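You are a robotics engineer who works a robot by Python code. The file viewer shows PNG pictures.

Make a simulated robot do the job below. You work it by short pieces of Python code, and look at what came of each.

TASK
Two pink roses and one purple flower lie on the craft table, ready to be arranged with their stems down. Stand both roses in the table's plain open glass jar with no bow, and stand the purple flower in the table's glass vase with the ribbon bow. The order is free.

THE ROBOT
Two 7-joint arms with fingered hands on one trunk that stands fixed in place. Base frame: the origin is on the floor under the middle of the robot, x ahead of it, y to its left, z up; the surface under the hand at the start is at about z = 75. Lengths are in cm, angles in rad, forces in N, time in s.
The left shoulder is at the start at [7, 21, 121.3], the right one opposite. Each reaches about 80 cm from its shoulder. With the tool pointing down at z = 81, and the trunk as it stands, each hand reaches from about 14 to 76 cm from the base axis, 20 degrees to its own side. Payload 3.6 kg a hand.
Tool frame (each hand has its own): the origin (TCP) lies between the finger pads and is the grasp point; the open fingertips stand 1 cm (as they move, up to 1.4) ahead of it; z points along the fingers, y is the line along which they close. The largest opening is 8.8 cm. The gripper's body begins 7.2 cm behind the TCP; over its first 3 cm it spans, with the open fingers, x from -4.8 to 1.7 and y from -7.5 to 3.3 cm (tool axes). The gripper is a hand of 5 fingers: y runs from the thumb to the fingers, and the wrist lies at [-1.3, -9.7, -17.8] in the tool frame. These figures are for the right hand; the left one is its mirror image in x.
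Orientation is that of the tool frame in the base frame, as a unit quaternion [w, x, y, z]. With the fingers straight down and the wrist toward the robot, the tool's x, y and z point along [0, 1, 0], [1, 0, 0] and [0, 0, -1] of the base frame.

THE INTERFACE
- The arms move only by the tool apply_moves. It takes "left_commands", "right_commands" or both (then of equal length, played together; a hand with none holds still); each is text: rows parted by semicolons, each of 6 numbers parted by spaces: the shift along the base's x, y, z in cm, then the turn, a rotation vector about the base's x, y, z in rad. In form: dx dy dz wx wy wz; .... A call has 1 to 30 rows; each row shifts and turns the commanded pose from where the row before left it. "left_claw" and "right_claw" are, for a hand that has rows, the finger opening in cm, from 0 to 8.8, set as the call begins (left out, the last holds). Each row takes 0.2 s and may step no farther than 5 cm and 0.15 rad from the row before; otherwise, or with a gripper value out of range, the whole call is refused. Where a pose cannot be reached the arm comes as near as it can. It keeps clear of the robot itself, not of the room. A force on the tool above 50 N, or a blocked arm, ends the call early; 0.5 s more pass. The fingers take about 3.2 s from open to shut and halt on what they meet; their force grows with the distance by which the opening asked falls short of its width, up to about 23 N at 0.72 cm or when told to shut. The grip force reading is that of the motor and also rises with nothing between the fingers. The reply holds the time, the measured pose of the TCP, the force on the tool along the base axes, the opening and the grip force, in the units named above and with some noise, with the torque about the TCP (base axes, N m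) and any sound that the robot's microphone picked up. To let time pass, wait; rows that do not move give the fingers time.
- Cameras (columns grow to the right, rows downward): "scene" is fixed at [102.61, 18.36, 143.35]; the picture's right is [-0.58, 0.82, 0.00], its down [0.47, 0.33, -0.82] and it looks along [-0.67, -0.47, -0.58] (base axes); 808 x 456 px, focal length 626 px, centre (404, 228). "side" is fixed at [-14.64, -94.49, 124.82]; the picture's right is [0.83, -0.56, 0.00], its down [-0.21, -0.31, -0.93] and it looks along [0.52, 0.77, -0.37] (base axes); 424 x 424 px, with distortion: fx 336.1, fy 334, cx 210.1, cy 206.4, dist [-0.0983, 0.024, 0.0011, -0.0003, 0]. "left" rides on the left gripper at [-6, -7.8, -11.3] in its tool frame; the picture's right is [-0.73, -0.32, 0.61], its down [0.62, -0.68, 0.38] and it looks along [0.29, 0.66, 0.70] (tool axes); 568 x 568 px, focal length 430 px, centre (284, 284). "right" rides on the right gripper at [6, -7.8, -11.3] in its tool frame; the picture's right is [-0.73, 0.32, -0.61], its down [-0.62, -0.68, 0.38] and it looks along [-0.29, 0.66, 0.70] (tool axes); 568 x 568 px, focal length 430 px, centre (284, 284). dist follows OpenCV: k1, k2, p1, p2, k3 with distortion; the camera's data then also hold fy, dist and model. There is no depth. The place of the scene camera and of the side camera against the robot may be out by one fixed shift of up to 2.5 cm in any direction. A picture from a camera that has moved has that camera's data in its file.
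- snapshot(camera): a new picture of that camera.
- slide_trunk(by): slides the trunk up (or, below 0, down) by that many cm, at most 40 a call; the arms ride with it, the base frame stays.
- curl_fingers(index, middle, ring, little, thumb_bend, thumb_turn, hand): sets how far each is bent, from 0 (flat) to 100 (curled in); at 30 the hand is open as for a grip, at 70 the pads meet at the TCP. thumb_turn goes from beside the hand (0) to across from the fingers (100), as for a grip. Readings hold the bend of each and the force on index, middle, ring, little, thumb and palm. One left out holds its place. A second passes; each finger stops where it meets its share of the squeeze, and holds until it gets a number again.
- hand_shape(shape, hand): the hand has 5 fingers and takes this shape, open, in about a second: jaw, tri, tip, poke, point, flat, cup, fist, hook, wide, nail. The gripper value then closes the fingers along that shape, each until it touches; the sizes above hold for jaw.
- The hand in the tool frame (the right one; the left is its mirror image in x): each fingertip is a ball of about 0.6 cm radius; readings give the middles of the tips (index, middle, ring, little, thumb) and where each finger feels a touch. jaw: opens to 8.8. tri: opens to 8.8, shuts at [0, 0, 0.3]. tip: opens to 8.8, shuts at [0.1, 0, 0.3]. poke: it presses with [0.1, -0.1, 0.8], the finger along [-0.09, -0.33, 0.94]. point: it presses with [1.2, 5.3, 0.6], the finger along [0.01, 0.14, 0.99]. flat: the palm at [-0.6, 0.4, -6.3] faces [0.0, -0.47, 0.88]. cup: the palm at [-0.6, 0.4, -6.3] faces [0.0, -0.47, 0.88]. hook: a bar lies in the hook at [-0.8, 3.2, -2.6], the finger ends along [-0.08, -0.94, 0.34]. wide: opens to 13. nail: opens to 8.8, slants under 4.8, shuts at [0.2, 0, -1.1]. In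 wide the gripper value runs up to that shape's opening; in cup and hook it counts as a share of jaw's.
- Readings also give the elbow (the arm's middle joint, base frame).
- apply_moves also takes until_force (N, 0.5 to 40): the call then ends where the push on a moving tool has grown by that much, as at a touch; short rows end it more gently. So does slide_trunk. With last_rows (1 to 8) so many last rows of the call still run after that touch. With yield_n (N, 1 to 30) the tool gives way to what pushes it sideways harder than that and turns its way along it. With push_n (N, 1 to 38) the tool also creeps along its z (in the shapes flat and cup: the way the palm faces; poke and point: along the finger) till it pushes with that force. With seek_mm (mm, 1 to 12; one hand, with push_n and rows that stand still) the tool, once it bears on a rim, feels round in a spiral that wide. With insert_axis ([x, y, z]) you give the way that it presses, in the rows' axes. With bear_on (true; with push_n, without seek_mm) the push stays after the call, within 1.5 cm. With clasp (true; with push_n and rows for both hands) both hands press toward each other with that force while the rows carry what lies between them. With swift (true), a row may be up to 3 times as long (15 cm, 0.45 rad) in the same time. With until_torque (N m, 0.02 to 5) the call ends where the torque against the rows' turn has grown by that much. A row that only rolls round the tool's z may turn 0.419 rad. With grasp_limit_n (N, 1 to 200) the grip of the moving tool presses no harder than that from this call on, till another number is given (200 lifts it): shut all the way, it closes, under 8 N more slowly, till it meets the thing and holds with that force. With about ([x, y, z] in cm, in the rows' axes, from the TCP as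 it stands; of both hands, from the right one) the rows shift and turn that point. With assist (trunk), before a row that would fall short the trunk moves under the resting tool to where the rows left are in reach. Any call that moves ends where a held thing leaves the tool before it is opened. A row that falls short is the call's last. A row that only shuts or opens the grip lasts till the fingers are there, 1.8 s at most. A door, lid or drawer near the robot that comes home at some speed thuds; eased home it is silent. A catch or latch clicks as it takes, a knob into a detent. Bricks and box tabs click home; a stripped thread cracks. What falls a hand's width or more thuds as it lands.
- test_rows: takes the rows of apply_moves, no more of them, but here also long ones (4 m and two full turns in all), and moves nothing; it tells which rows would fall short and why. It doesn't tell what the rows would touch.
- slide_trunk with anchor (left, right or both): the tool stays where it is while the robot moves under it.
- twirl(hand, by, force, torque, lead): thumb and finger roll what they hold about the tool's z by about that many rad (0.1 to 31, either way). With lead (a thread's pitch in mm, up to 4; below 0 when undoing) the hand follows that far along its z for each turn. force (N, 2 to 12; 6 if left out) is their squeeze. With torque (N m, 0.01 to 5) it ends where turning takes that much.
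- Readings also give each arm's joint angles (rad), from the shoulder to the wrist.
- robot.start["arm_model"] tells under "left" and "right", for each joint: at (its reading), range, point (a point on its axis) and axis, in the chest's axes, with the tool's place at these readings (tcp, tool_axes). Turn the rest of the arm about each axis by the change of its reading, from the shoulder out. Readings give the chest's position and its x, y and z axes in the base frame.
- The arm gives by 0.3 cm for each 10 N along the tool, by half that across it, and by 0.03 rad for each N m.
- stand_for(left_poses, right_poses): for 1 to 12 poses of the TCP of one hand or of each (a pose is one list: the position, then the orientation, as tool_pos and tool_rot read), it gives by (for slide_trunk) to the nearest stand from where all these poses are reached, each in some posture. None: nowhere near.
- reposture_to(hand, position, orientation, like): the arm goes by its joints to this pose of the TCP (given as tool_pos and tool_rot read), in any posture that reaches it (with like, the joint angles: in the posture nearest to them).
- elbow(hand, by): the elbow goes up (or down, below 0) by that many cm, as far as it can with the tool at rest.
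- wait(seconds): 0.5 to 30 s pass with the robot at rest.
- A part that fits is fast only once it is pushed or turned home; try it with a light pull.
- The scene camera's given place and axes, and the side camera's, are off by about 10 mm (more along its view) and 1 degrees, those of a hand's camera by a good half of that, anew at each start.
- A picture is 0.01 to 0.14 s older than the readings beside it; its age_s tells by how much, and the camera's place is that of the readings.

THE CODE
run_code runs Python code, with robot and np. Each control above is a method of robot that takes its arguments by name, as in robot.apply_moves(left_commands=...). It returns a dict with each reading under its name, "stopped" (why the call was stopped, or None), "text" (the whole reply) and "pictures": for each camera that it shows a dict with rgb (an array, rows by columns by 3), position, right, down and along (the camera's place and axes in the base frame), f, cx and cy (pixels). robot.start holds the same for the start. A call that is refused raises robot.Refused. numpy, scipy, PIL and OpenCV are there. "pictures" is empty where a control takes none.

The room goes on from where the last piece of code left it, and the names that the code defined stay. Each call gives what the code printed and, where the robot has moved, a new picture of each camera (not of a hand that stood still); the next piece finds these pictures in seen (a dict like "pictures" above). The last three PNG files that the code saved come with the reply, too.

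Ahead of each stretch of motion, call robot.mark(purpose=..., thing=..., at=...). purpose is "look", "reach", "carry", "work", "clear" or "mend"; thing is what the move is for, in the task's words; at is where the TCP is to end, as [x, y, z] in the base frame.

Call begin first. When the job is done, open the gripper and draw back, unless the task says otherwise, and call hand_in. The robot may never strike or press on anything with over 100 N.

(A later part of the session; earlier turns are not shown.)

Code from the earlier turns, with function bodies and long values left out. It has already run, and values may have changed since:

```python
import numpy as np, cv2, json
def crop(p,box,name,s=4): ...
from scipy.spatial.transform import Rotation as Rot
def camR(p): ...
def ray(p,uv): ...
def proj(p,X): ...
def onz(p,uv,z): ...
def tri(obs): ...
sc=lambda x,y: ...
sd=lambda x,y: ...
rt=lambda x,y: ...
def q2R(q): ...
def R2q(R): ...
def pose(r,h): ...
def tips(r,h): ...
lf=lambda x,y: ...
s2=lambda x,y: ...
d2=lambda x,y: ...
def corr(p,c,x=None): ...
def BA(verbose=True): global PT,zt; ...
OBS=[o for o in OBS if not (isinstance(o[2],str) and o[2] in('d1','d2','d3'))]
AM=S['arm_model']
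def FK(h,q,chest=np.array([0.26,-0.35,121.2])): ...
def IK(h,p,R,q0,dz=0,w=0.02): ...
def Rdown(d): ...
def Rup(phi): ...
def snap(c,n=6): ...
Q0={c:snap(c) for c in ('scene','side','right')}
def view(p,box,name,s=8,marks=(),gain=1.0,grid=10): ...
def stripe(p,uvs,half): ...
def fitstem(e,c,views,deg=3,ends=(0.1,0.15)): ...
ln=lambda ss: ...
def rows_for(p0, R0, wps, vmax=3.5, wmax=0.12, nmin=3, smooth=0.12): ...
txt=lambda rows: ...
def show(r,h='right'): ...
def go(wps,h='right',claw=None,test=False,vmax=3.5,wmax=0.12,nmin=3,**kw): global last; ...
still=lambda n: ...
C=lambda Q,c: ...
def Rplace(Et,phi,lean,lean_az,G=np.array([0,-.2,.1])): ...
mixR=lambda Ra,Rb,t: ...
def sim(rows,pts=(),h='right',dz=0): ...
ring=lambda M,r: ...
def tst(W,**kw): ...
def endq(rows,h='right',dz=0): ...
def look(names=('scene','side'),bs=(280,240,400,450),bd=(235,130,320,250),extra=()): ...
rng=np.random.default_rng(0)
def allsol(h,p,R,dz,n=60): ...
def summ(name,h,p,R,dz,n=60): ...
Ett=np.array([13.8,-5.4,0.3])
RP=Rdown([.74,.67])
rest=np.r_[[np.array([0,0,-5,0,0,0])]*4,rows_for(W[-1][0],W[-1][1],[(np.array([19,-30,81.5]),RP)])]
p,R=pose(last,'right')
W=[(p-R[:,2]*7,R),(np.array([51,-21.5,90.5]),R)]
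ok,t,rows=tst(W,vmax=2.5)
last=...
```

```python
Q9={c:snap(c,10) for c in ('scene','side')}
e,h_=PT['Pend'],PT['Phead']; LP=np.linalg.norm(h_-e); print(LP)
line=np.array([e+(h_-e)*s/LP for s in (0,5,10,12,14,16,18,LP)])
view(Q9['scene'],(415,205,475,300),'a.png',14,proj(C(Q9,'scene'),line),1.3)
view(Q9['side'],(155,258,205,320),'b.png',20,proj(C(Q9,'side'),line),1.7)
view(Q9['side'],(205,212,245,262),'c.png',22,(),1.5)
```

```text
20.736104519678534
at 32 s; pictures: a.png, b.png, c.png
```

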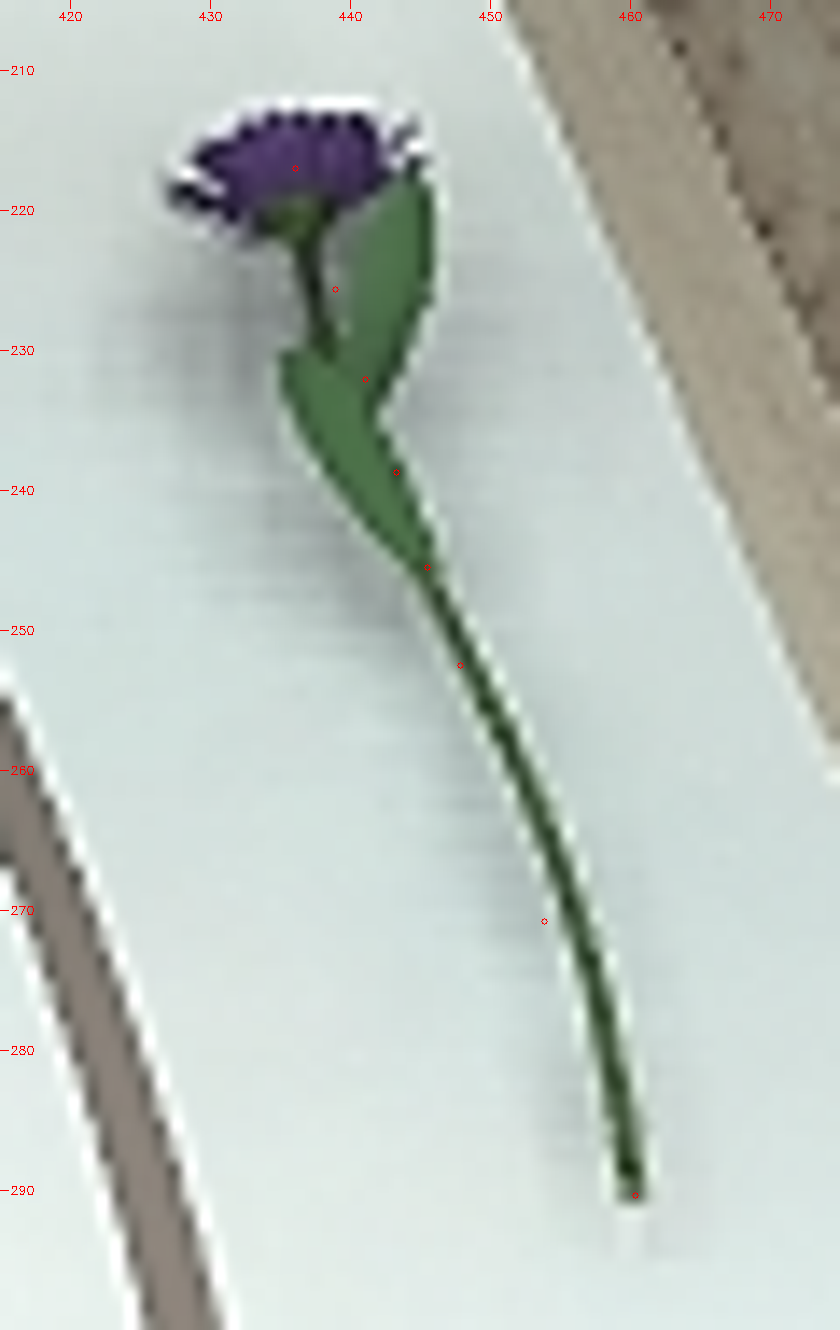

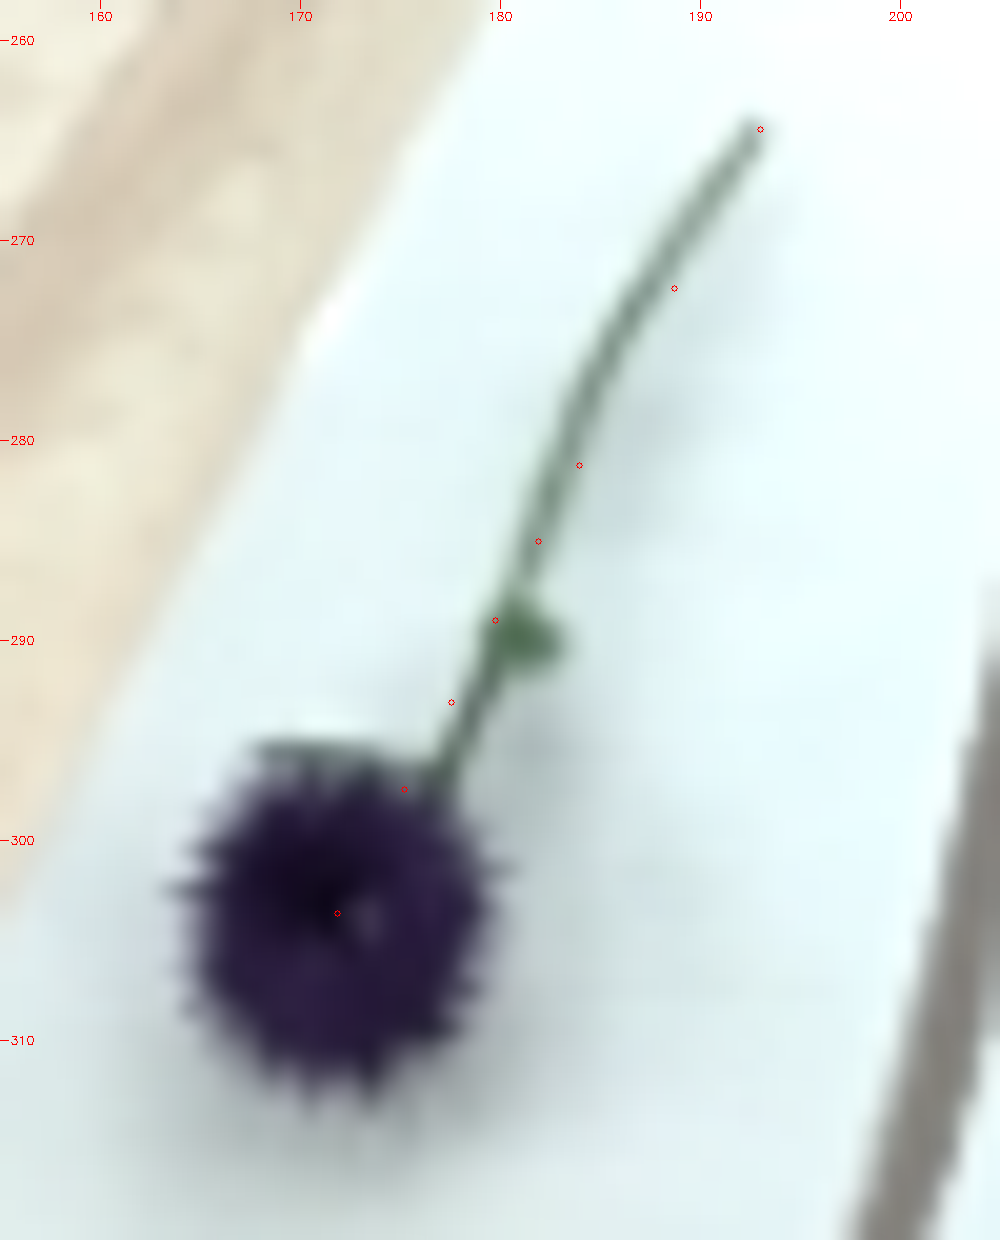

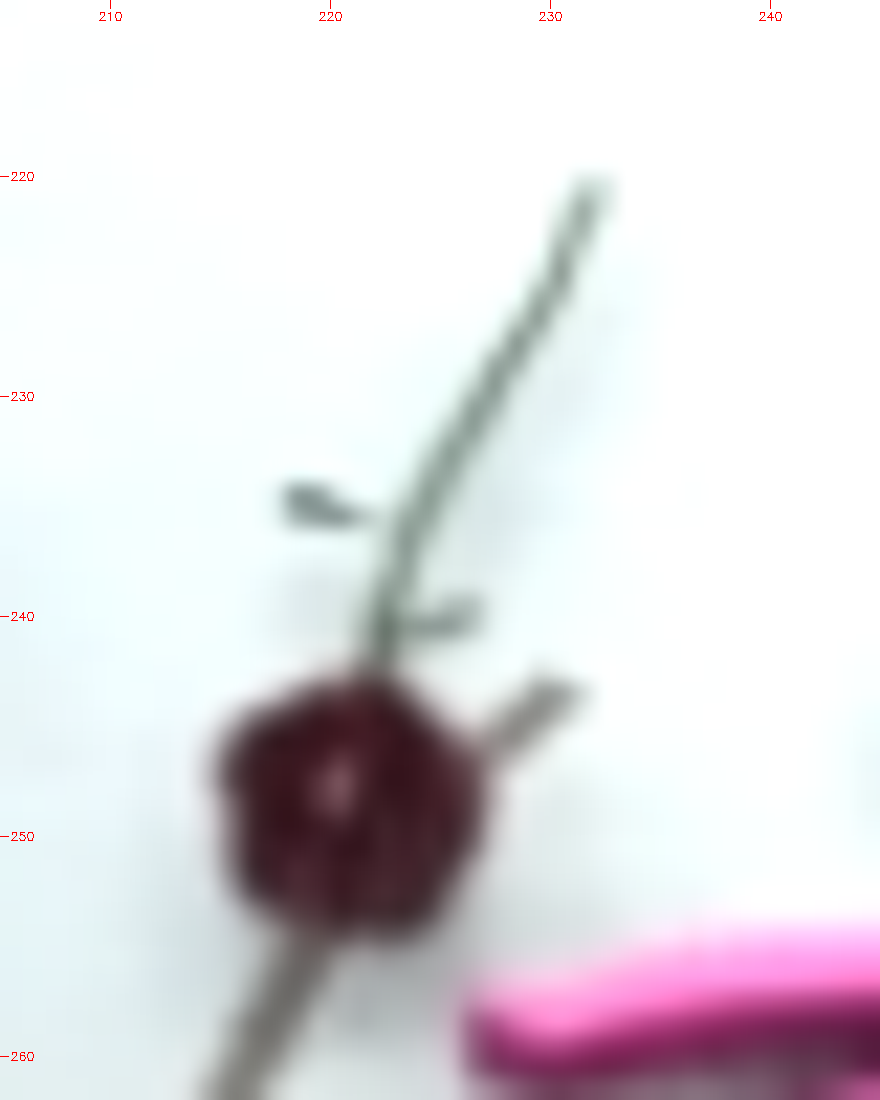

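```python
DZ=5.5; ch=np.array([0.26,-0.35,121.2+DZ])
RP=Rdown([.62,.78]); preP=np.array([19.8,-29.8,81.3])
qn=np.array(last['right_joint angles'])
qP,e_,js=IK('right',preP,RP,np.array([-0.9,0.8,-0.4,2.3,2.6,1.2,-1.3]),DZ); print(qP,e_,js[3],js[5])
print(IK('right',preP-[0,0,5.2],RP,qP,DZ)[:2])
for t in np.linspace(0,1,9):
    pp,RR,js=FK('right',qn+(qP-qn)*t,ch); print(pp,js[3],js[5],round((Rot.from_matrix(RR@RP.T)).magnitude(),2))
W=[FK('right',qn+(qP-qn)*t,ch)[:2] for t in (.25,.5,.75)]+[(preP,RP)]
ok,t,rows=tst(W); print(len(rows),t)
print(tst(W+[(preP-[0,0,5.2],RP)])[1])
print(tst([(preP,RP)])[1])
```

```text
[-0.9   0.81 -0.3   2.36  2.67  1.24 -1.48] 0.0012951881418525545 [ -8.26 -42.85 111.01] [ 11.44 -24.77  99.09]
(array([-0.81,  0.72, -0.36,  2.16,  2.61,  1.12, -1.46]), np.float64(0.00046422257763572905))
[ 50.79 -21.7  110.61] [ 23.73 -45.72 135.05] [ 32.77 -30.99 111.42] 2.17
[ 49.59 -28.15 107.98] [ 19.88 -48.61 132.45] [ 30.04 -33.31 109.66] 1.9
[ 47.   -33.59 104.56] [ 15.71 -50.63 129.54] [ 26.99 -34.71 107.72] 1.63
[ 43.25 -37.62 100.51] [ 11.35 -51.71 126.41] [ 23.8  -35.16 105.71] 1.36
[ 38.67 -39.9   96.1 ] [  6.96 -51.81 123.15] [ 20.64 -34.64 103.78] 1.09
[ 33.63 -40.25  91.63] [  2.67 -50.93 119.88] [ 17.69 -33.23 102.03] 0.82
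[ 28.55 -38.6   87.43] [ -1.38 -49.1  116.69] [ 15.1  -31.02 100.6 ] 0.54
[ 23.81 -35.04  83.88] [ -5.06 -46.38 113.7 ] [ 12.98 -28.14  99.59] 0.27
[ 19.8 -29.8  81.3] [ -8.26 -42.85 111.01] [ 11.44 -24.77  99.09] 0.0
21 every row is in reach
every row is in reach
right hand would fall short: row 5, 6, 7, 8, 9, 10, 11, 12, 13, 14, 15, 16, 17, 18, 19, 20, 21 (row 5: joint 1, 6 at its end (1 is at the shoulder); short by 2.0 cm and 0.105 rad; another posture of the arm reaches the last pose; with assist the robot looks for a place from which the rows are in reach)
at 32 s; pictures: scene, side
```

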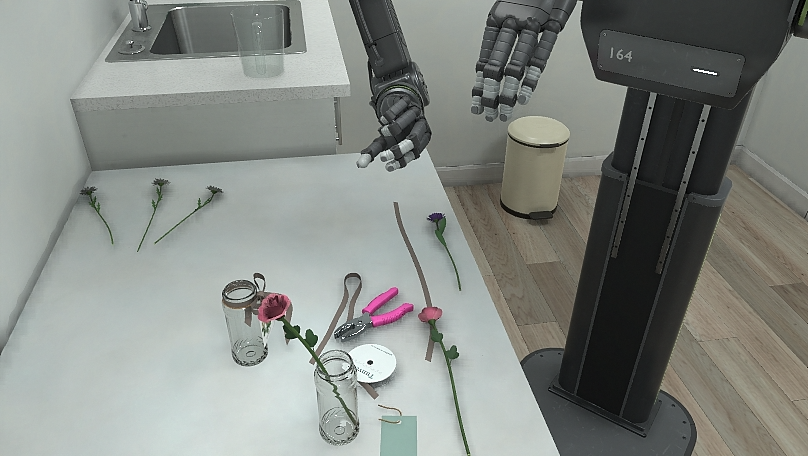

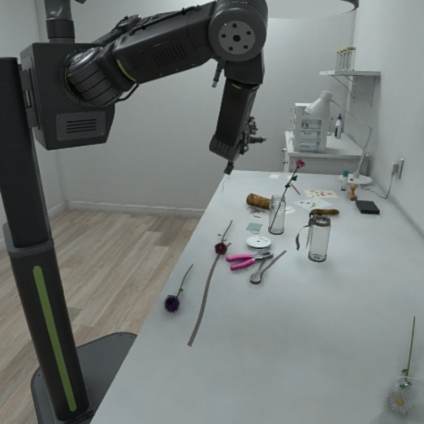

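```python
preP2=preP-RP[:,0]*2.3+RP[:,1]*0.3+[0,0,0.4]
W=W[:2]+[(W[2][0]-RP[:,0]*1.0,W[2][1]),(preP2,RP)]
ok,t,rows=tst(W); print(t)
if ok:
    robot.mark(purpose='reach',thing='purple flower',at=[19.8,-29.8,76.1])
    go(W)
Q10={c:snap(c) for c in ('scene','side','right')}; L10=last
view(Q10['right'],(0,180,480,568),'a.png',3,proj(C(Q10,'right'),line),1.5,20)
```

```text
every row is in reach
stopped: None | t 36.7
   tool_pos [18.7, -31.68, 81.96]
   tool_rot [-0.002, 0.901, 0.433, -0.001]
   wrist_force [-0.1, 0.8, -0.3]
   grip_width 3.19
   finger_force 0.2
   finger forces [0.1, 0.0, 0.0, 0.0, 0.0, 0.0]
   fingertips [[0.67, 2.22, 0.38], [-0.68, 2.21, 0.29], [-2.13, -0.6, -4.58], [-3.02, -0.69, -5.25], [-0.04, -2.25, 0.2]]
   joint angles [-0.963, 0.997, -0.312, 2.382, 2.684, 1.246, -1.288]
   elbow [-5.93, -46.27, 114.5]
   chest [0.25, -0.29, 126.69]
  > right joints allow a turn about the tool's z of: [0.698, -1.92]
at 37 s; pictures: scene, right, side, a.png
```

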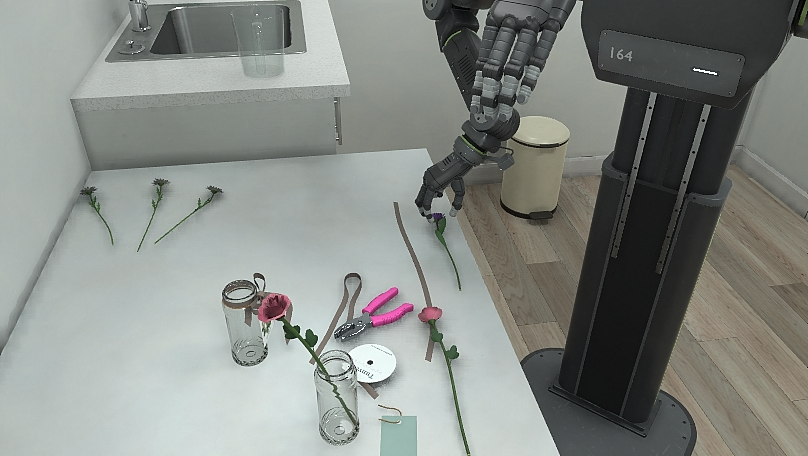

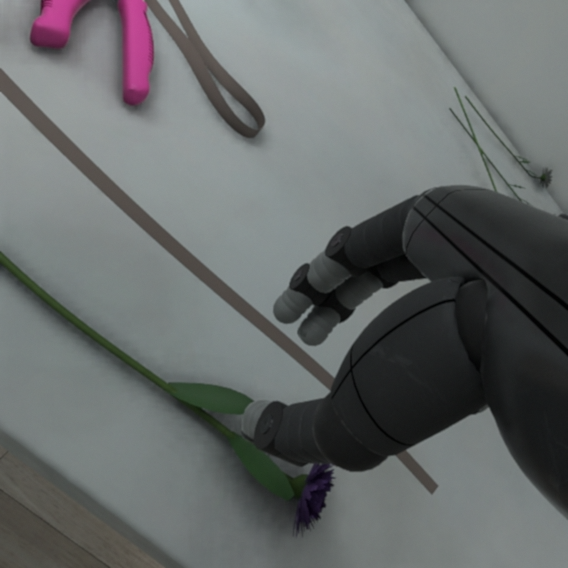

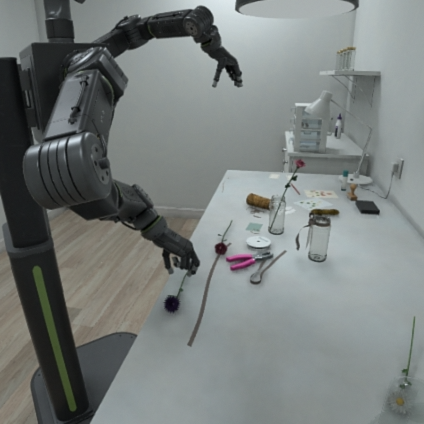

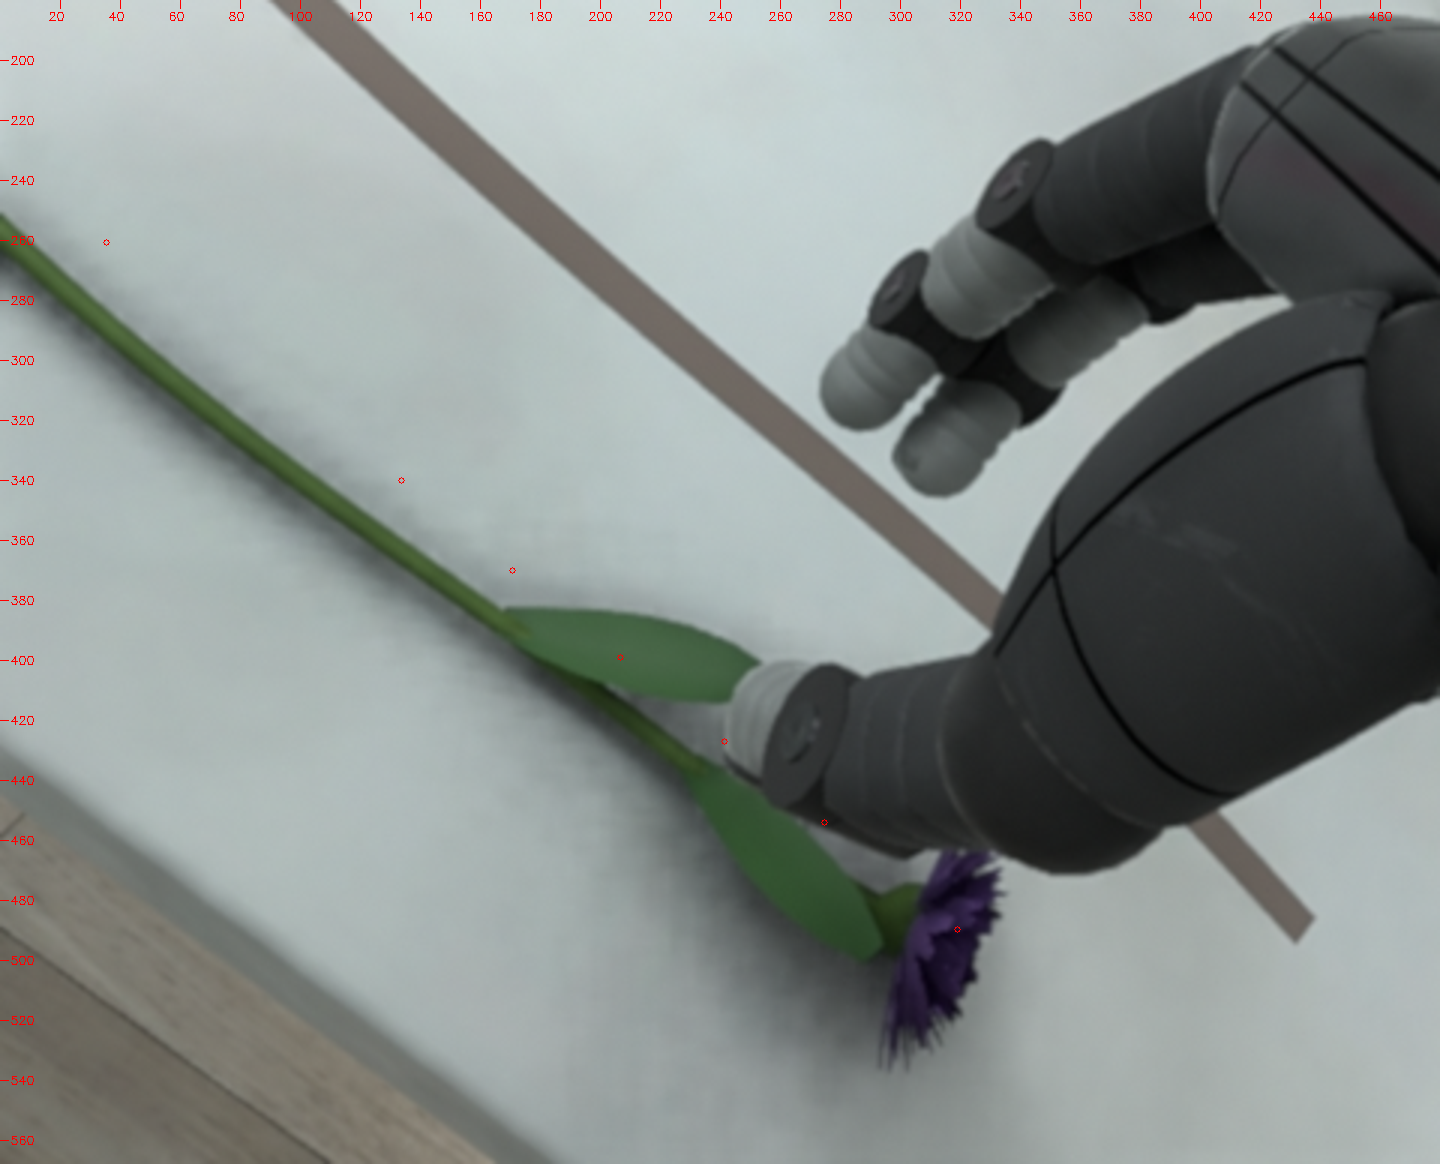

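```python
print(proj(C(Q10,'right'),PT['lr1']))
T=tips(L10,'right')
view(Q10['scene'],(405,170,485,250),'a.png',10,proj(C(Q10,'scene'),T[[0,1,4]]),1.2)
view(Q10['side'],(150,240,210,300),'b.png',14,proj(C(Q10,'side'),T[[0,1,4]]),1.4)
OBS+= [('right',Q10['right'],'lr1',(435,489.8),1.5),('right',Q10['right'],'Phead',(314,492),4),
 ('right',Q10['right'],'Pl2',(292,498),3),('scene',Q9['scene'],'Pl2',(445,217.3),1),('side',Q9['side'],'Pl2',(168.3,295.5),1),
 ('right',Q10['right'],'Pl1',(172,388),3),('scene',Q9['scene'],'Pl1',(445.7,246.3),1.2)]
BA()
for k in ['Pend','Phead','Pl1','Pl2','jmouth','vbase','vmouth']: print(k,PT[k])
pr=C(Q10,'right')
def poly(pts,n):
    pts=np.array(pts,float); s=np.r_[0,np.cumsum(np.linalg.norm(np.diff(pts,axis=0),axis=1))]; t=np.linspace(0,s[-1],n)
    return np.c_[np.interp(t,s,pts[:,0]),np.interp(t,s,pts[:,1])]
VP=[(pr,np.r_[stripe(pr,poly([(12,266),(80,324),(160,381)],16),12)[:,:2],[[213,419.5],[225,430]]]),
 (C(Q9,'scene'),np.r_[stripe(Q9['scene'],poly([(460,288),(456.5,271),(446.8,249)],16),4)[:,:2],[[437.7,228],[437,224]]]),
 (C(Q9,'side'),np.r_[stripe(Q9['side'],poly([(192,265.5),(185,276),(181.3,286)],12),3)[:,:2],[[178.6,293.5]]])]
cP=fitstem(PT['Pend'],PT['Phead'],VP,deg=5,ends=(0.1,0.3))
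print(np.c_[np.arange(0,21,1),cP(np.arange(0,21,1))])
w=stripe(pr,poly([(12,266),(80,324),(160,381)],8),12); print(w[:,2]*((cP(8)-pr['position'])@pr['along'])/430)
```

```text
[436.83 486.85]
res side jbase [-0.28  1.45]
z 75.03302975096786 shift [0.23 0.53 1.94]
scene [ 0.1  -1.65 -2.07] [ 0.78  0.25 -0.46]
side [-0.32 -2.14  0.56] [ 0.02 -0.3   0.46]
right [-0.28  0.08 -0.46] [ 0.04  0.13 -0.03]
left [-0.39 -0.18  0.74] [-0.02 -0.26 -0.05]
Pend [ 28.31 -21.26  75.23]
Phead [ 13.68 -35.8   77.1 ]
Pl1 [ 19.22 -30.08  75.67]
Pl2 [ 13.89 -33.67  78.02]
jmouth [ 63.07 -19.36  88.04]
vbase [ 60.36 -39.67  75.32]
vmouth [ 60.19 -39.48  87.97]
fit rms 0.34487889136743555
[[  0.    28.32 -21.27  75.22]
 [  1.    27.47 -21.85  75.13]
 [  2.    26.65 -22.46  75.08]
 [  3.    25.85 -23.08  75.06]
 [  4.    25.07 -23.72  75.06]
 [  5.    24.32 -24.39  75.08]
 [  6.    23.59 -25.07  75.12]
 [  7.    22.88 -25.78  75.16]
 [  8.    22.19 -26.5   75.21]
 [  9.    21.52 -27.24  75.26]
 [ 10.    20.86 -27.99  75.31]
 [ 11.    20.2  -28.76  75.36]
 [ 12.    19.56 -29.53  75.41]
 [ 13.    18.92 -30.3   75.46]
 [ 14.    18.28 -31.07  75.52]
 [ 15.    17.64 -31.84  75.6 ]
 [ 16.    16.99 -32.6   75.7 ]
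 [ 17.    16.32 -33.33  75.85]
 [ 18.    15.64 -34.05  76.05]
 [ 19.    14.94 -34.73  76.33]
 [ 20.    14.22 -35.38  76.71]]
[0.57 0.55 0.56 0.57 0.55 0.48 0.53 0.53]
at 37 s; pictures: a.png, b.png
```

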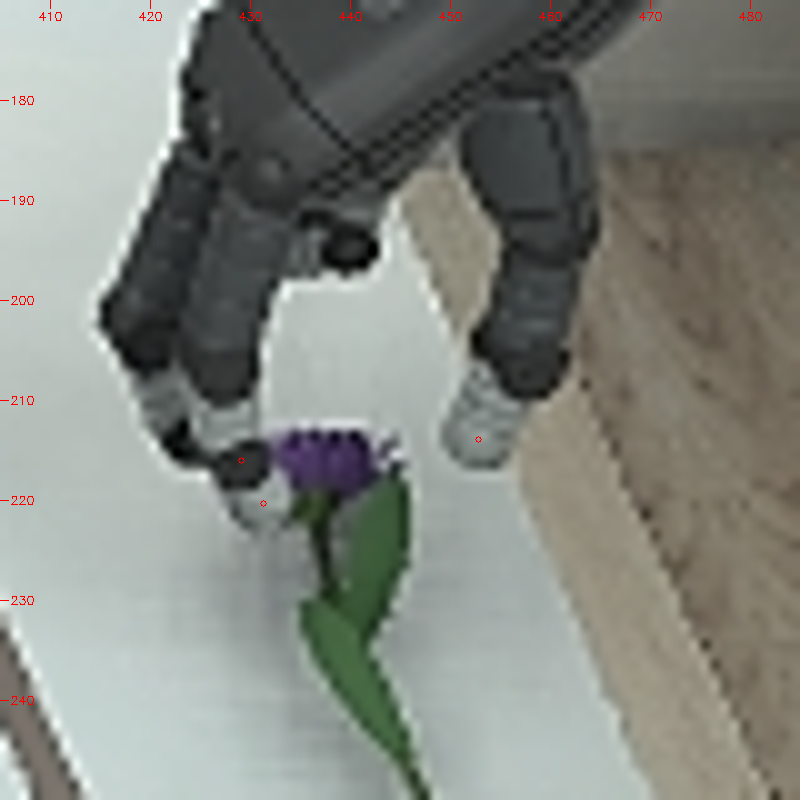

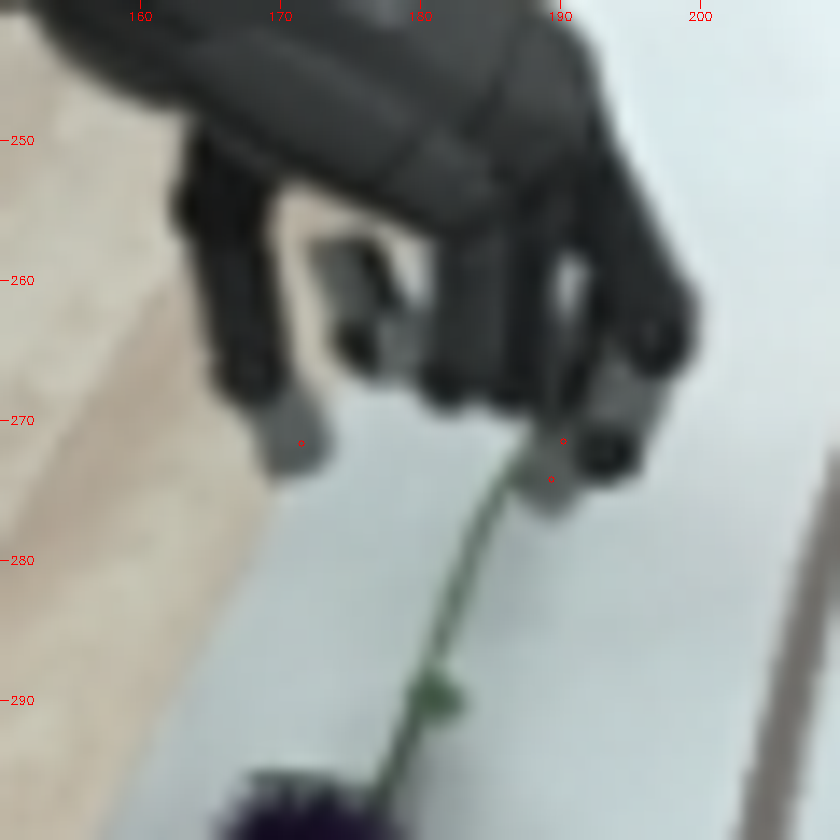

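```python
for nm,o in {'knot':dict(right=rt(379,452),scene=sc(322,498),side=sd(687,205)),'loop1':dict(right=rt(376,384),scene=sc(308,570),side=sd(688,174)),'loop2':dict(right=rt(413,527),scene=sc(315,418)),'tail':dict(right=rt(245,553),scene=sc(428,698),side=sd(632,320))}.items():
    print(nm,*tri([(C(Q0,c),uv) for c,uv in o.items()]))
print('leaf1 tip',*tri([(C(Q9,'scene'),(435.7,230.2)),(C(Q9,'side'),(182.3,290.3))]))
view(Q0['scene'],(210,262,305,375),'a.png',10,proj(C(Q0,'scene'),np.r_[ring(PT['vmouth'],1.95),[PT['vmouth']]]))
view(Q0['right'],(110,180,260,315),'b.png',8,proj(C(Q0,'right'),np.r_[ring(PT['vmouth'],1.95),[PT['vmouth']]]),1.4)
view(Q0['side'],(290,200,340,268),'c.png',16,proj(C(Q0,'side'),np.r_[ring(PT['vmouth'],1.95),[PT['vmouth']]]),1.4)
```

```text
knot [ 58.87 -37.05  87.14] [0.35 0.25 0.38]
loop1 [ 61.93 -34.61  87.6 ] [0.09 0.14 0.06]
loop2 [ 56.2  -39.97  88.02] [0.01 0.01]
tail [ 56.66 -35.16  76.98] [0.15 0.09 0.13]
leaf1 tip [ 18.04 -33.13  77.48] [0.02 0.02]
at 37 s; pictures: a.png, b.png, c.png
```

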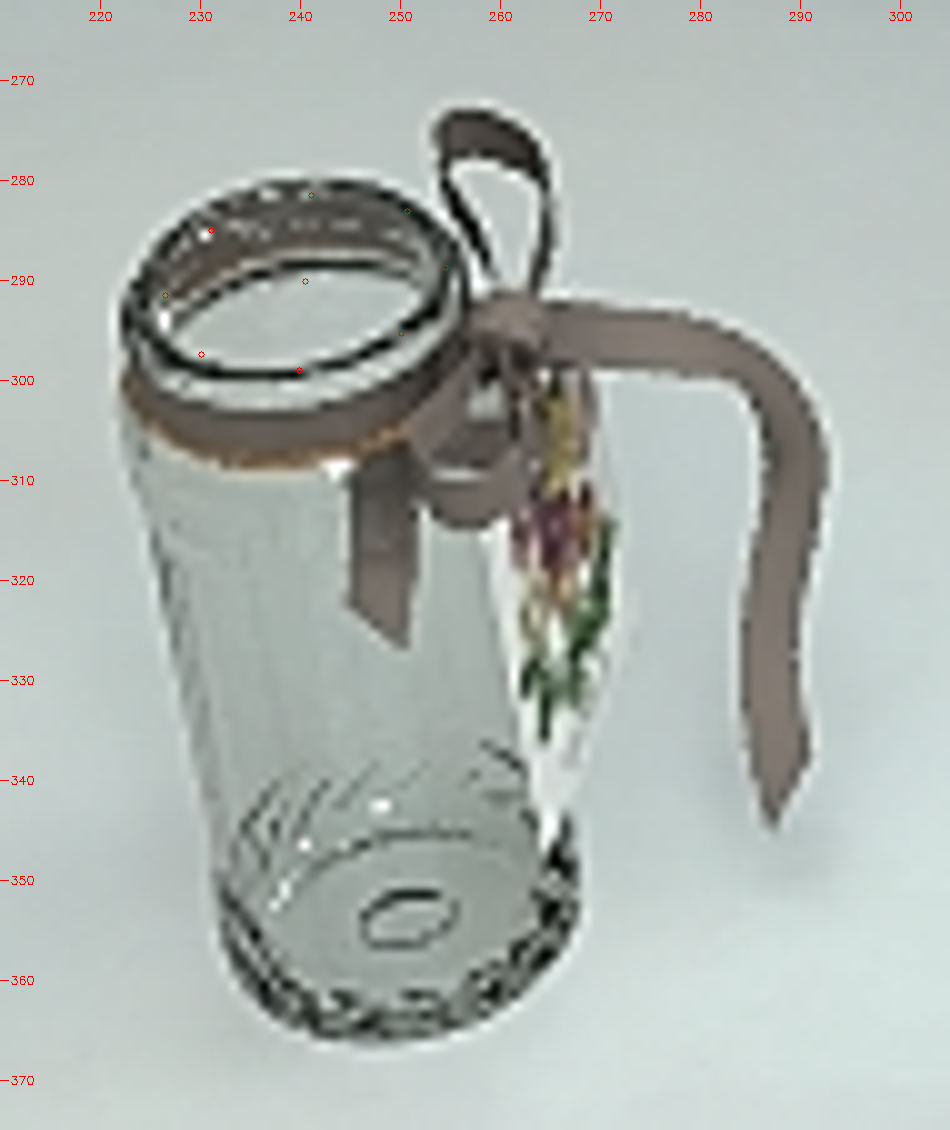

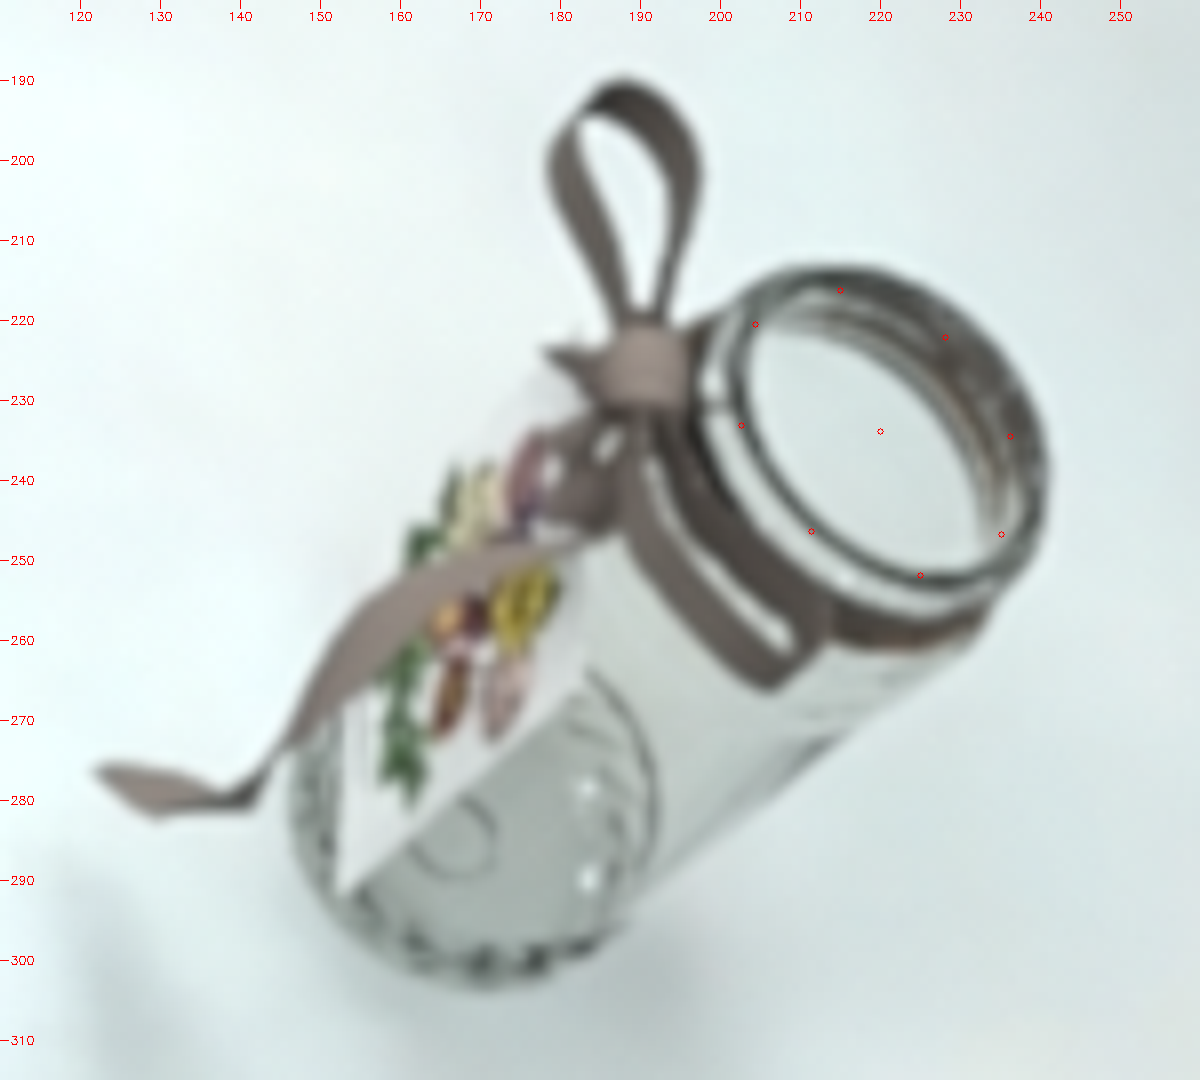

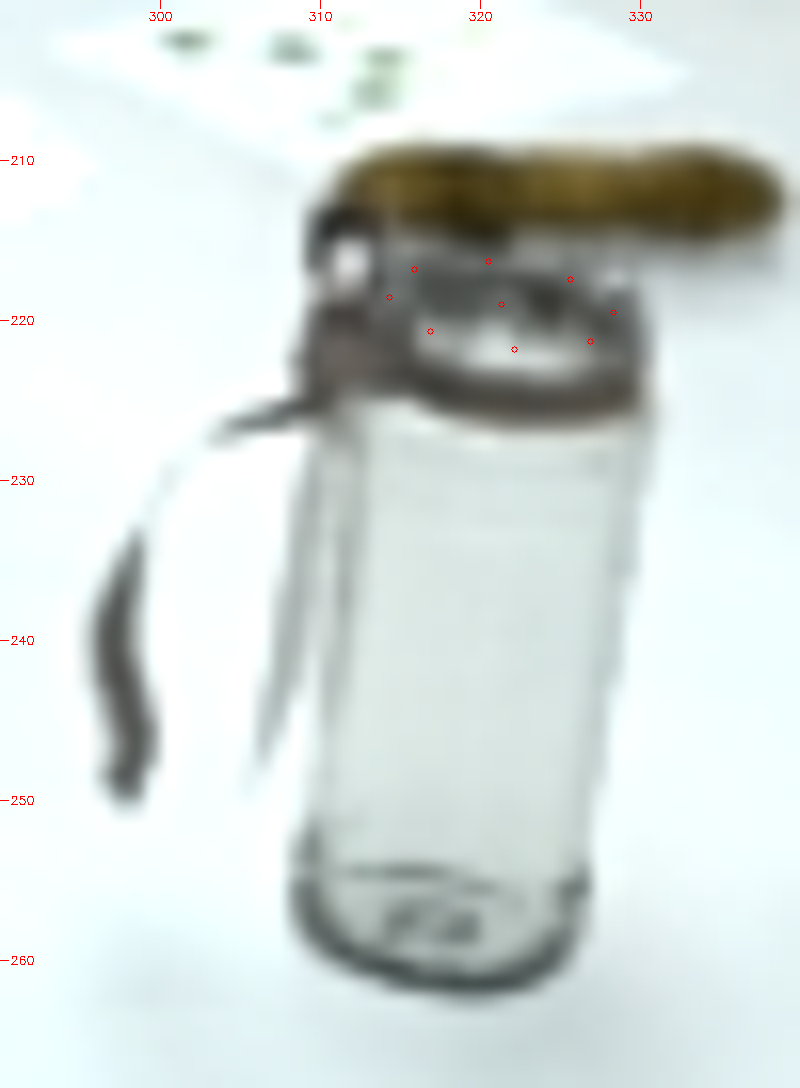

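```python
gP=cP(11.4); dP=cP(10.4)-cP(12.4); RP0=Rdown(dP)
RP=Rot.from_rotvec(RP0[:,1]*np.radians(-6)).as_matrix()@RP0; print(gP,RP)   # little-finger side raised
assert RP[2,0]<0
N0=np.array([0.2,0,-1.1])
robot.mark(purpose='reach',thing='purple flower',at=[float(v) for v in np.r_[gP[:2],75.45]-RP@N0])
last=robot.hand_shape(shape='nail',hand='right'); print(last['right_fingertips'])
tgt=np.r_[gP[:2],78.3]-RP@N0
ok,t,rows=tst([(tgt,RP)],vmax=1,nmin=13); print(t)
if ok: go([(tgt,RP)],claw=1.6,vmax=1,nmin=13)
Q11={c:snap(c) for c in ('scene','side','right')}
T=tips(last,'right'); print(T)
view(Q11['right'],(100,230,480,568),'a.png',3,proj(C(Q11,'right'),np.r_[cP([8,10,11.4,12.5]),T[[0,4]]]),1.8,20)
view(Q11['scene'],(405,190,485,270),'b.png',10,proj(C(Q11,'scene'),np.r_[[gP],T[[0,4]]]),1.3)
view(Q11['side'],(150,255,210,315),'c.png',14,proj(C(Q11,'side'),np.r_[[gP],T[[0,4]]]),1.5)
```

```text
[ 19.95 -29.06  75.38] [[ 0.64  0.77 -0.07]
 [ 0.76 -0.64 -0.08]
 [-0.1   0.   -0.99]]
[[-0.01, 4.78, 0.18], [-0.71, -0.29, -3.59], [-2.13, -0.6, -4.58], [-3.02, -0.69, -5.25], [0.07, -4.89, 0.25]]
every row is in reach
stopped: None | t 40.8
   tool_pos [19.58, -29.27, 77.28]
   tool_rot [0.022, 0.904, 0.424, -0.047]
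   wrist_force [-0.8, 0.1, -0.6]
   grip_width 1.71
   finger_force 0.1
   finger forces [0.0, 0.1, 0.0, 0.1, 0.0, 0.0]
   fingertips [[0.16, 1.32, -1.12], [-0.71, -0.27, -4.01], [-2.13, -0.6, -4.58], [-3.02, -0.69, -5.25], [0.21, -1.55, -1.02]]
   joint angles [-0.81, 0.6, -0.321, 2.21, 2.601, 1.243, -1.644]
   elbow [-9.86, -37.58, 106.68]
   chest [0.23, -0.25, 126.69]
  > right joints allow a turn about the tool's z of: [0.698, -1.396]
[[ 20.77 -29.9   78.38]
 [ 19.19 -29.32  81.34]
 [ 18.07 -30.15  82.06]
 [ 17.48 -30.72  82.81]
 [ 18.59 -28.04  78.27]]
at 41 s; pictures: scene, right, side, a.png, b.png, c.png
```

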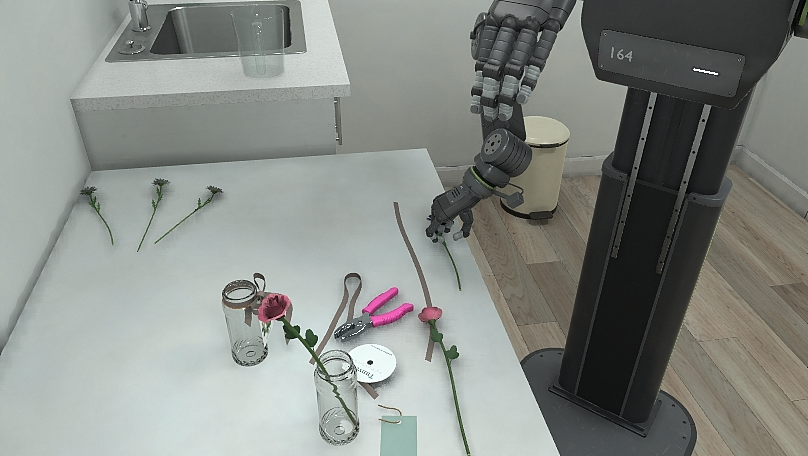

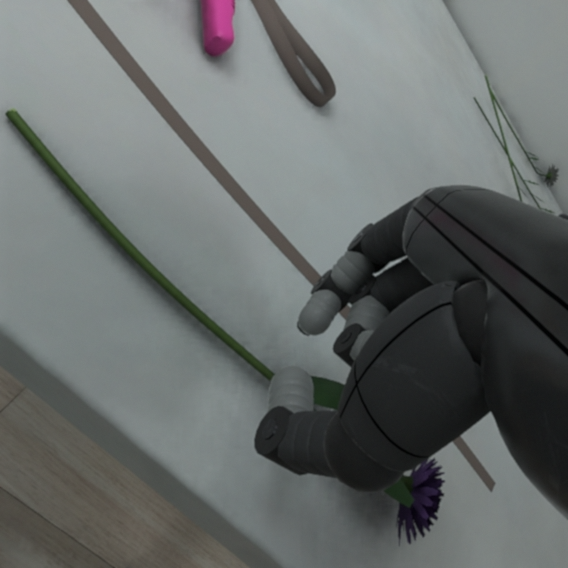

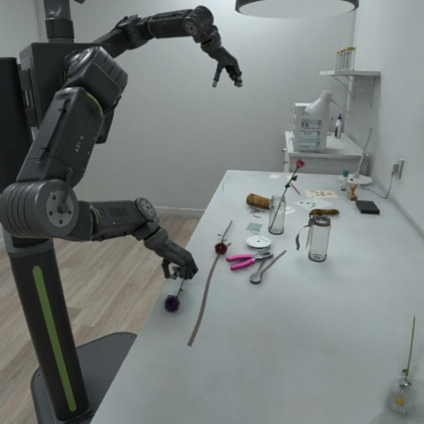

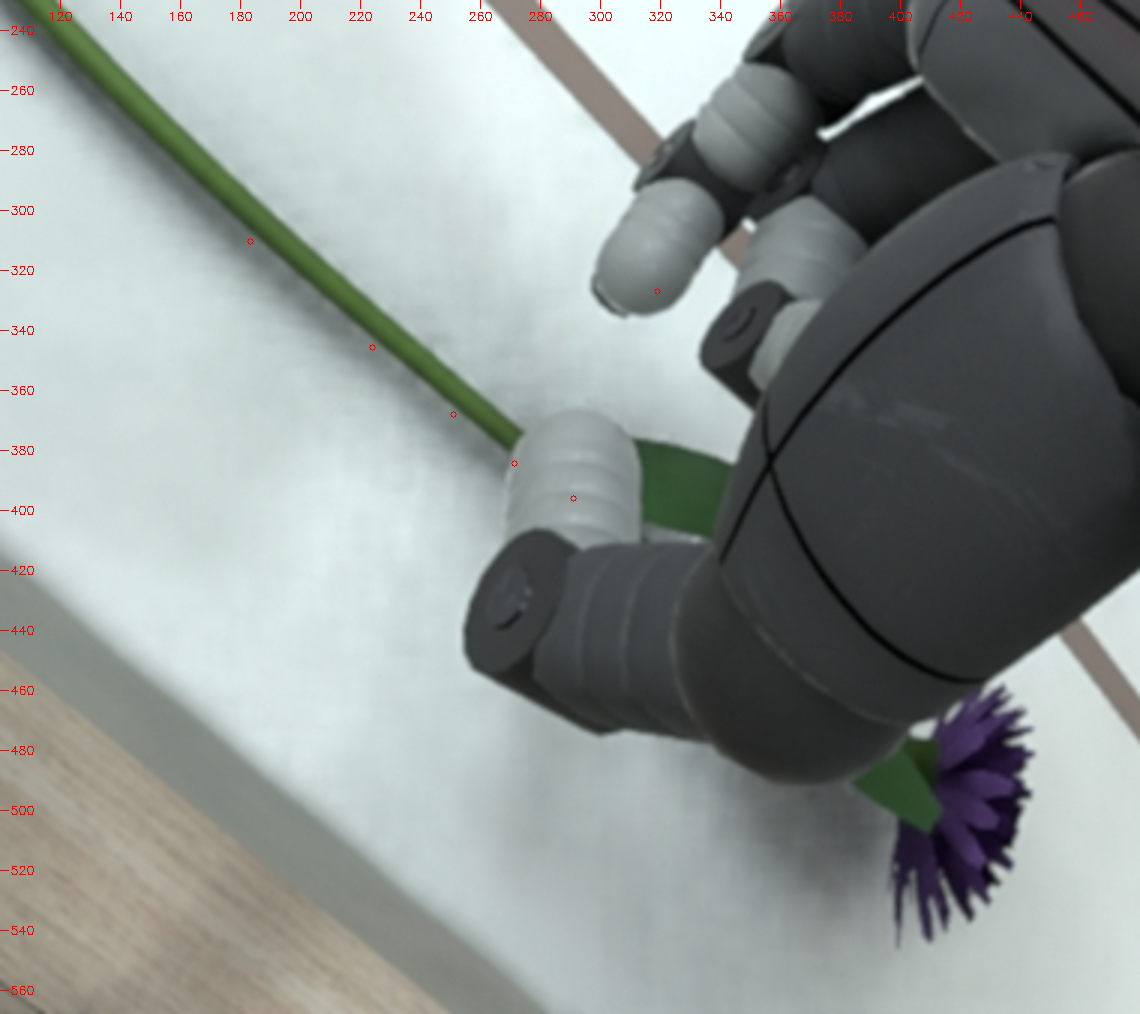

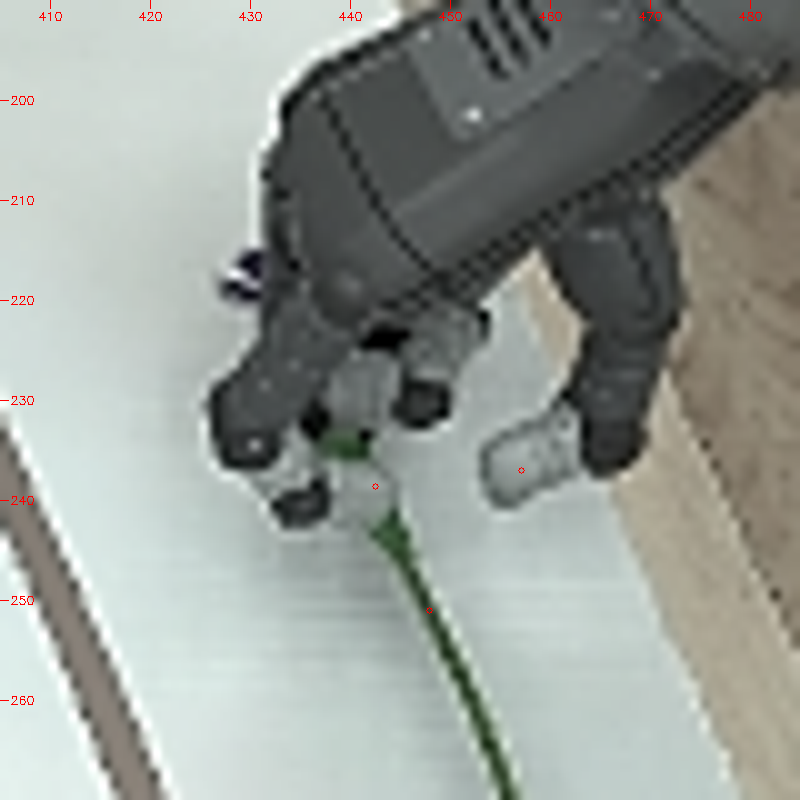

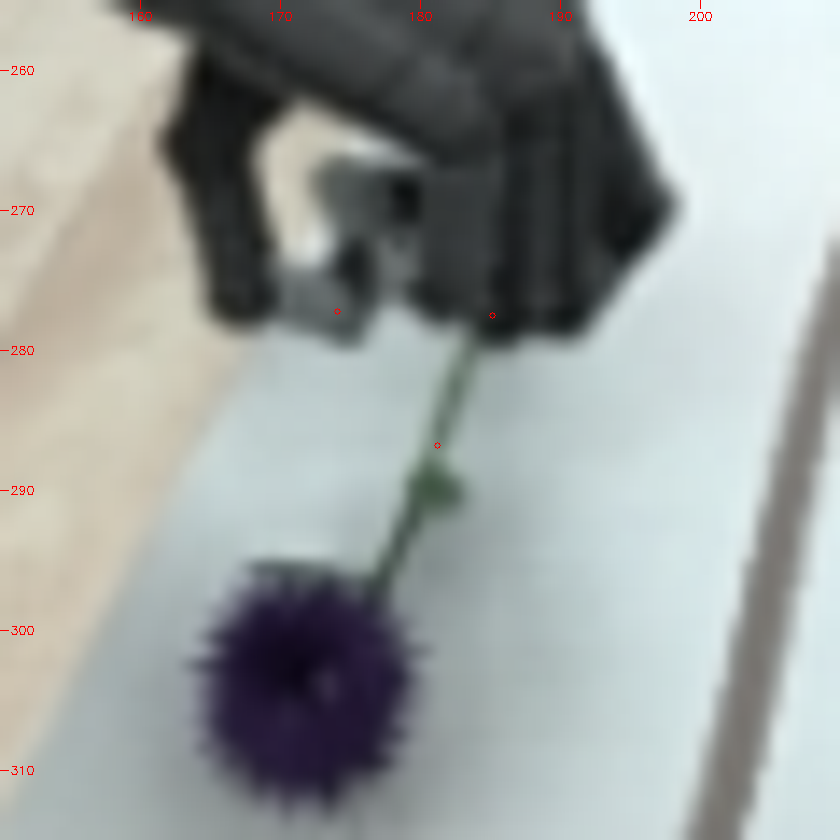

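```python
p,R=pose(last,'right')
tgt=p+[0.33,-0.1,-2.3]
robot.mark(purpose='reach',thing='purple flower',at=[float(v) for v in tgt-[0,0,.4]])
ok,t,rows=tst([(tgt,RP)],vmax=1); print(t)
if ok:
    go([(tgt,RP)],vmax=1); print(tips(last,'right')[[0,4]])
    last=robot.apply_moves(right_commands=still(6),push_n=3); show(last); print(tips(last,'right')[[0,4]])
Q12={c:snap(c,4) for c in ('scene','side','right')}
view(Q12['right'],(150,230,530,568),'a.png',3,(),1.8,20)
view(Q12['scene'],(405,200,485,280),'b.png',10,(),1.3)
```

```text
every row is in reach
stopped: None | t 42.1
   tool_pos [19.9, -29.5, 74.93]
   tool_rot [0.021, 0.906, 0.42, -0.05]
   wrist_force [-0.4, -0.2, -0.5]
   grip_width 1.71
   finger_force 0.1
   finger forces [0.1, 0.0, 0.0, 0.0, 0.0, 0.1]
   fingertips [[0.16, 1.32, -1.12], [-0.71, -0.27, -4.01], [-2.13, -0.6, -4.58], [-3.02, -0.69, -5.25], [0.21, -1.55, -1.02]]
   joint angles [-0.761, 0.574, -0.34, 2.119, 2.594, 1.21, -1.63]
   elbow [-9.09, -37.01, 105.76]
   chest [0.24, -0.25, 126.69]
  > right joints allow a turn about the tool's z of: [0.698, -1.396]
[[ 21.09 -30.14  76.02]
 [ 18.93 -28.26  75.93]]
stopped: None | t 43.7
   tool_pos [19.97, -29.58, 74.53]
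   tool_rot [0.022, 0.906, 0.42, -0.049]
   wrist_force [-0.7, -0.8, 3.4]
   grip_width 1.75
   finger_force 0.0
   finger forces [3.1, 0.0, 0.1, 0.0, 0.4, 0.0]
   fingertips [[0.16, 1.32, -1.12], [-0.71, -0.27, -4.01], [-2.13, -0.6, -4.58], [-3.02, -0.69, -5.25], [0.17, -1.45, -1.15]]
   joint angles [-0.756, 0.571, -0.344, 2.101, 2.59, 1.197, -1.623]
   elbow [-8.75, -36.72, 105.53]
   chest [0.14, -0.04, 126.7]
  > right_touch: [[0.49, 1.1, -0.53], -, -, -, [0.61, -1.1, -0.49]]
  > right joints allow a turn about the tool's z of: [0.698, -1.396]
[[ 21.16 -30.22  75.62]
 [ 19.05 -28.42  75.66]]
at 44 s; pictures: scene, right, side, a.png, b.png
```

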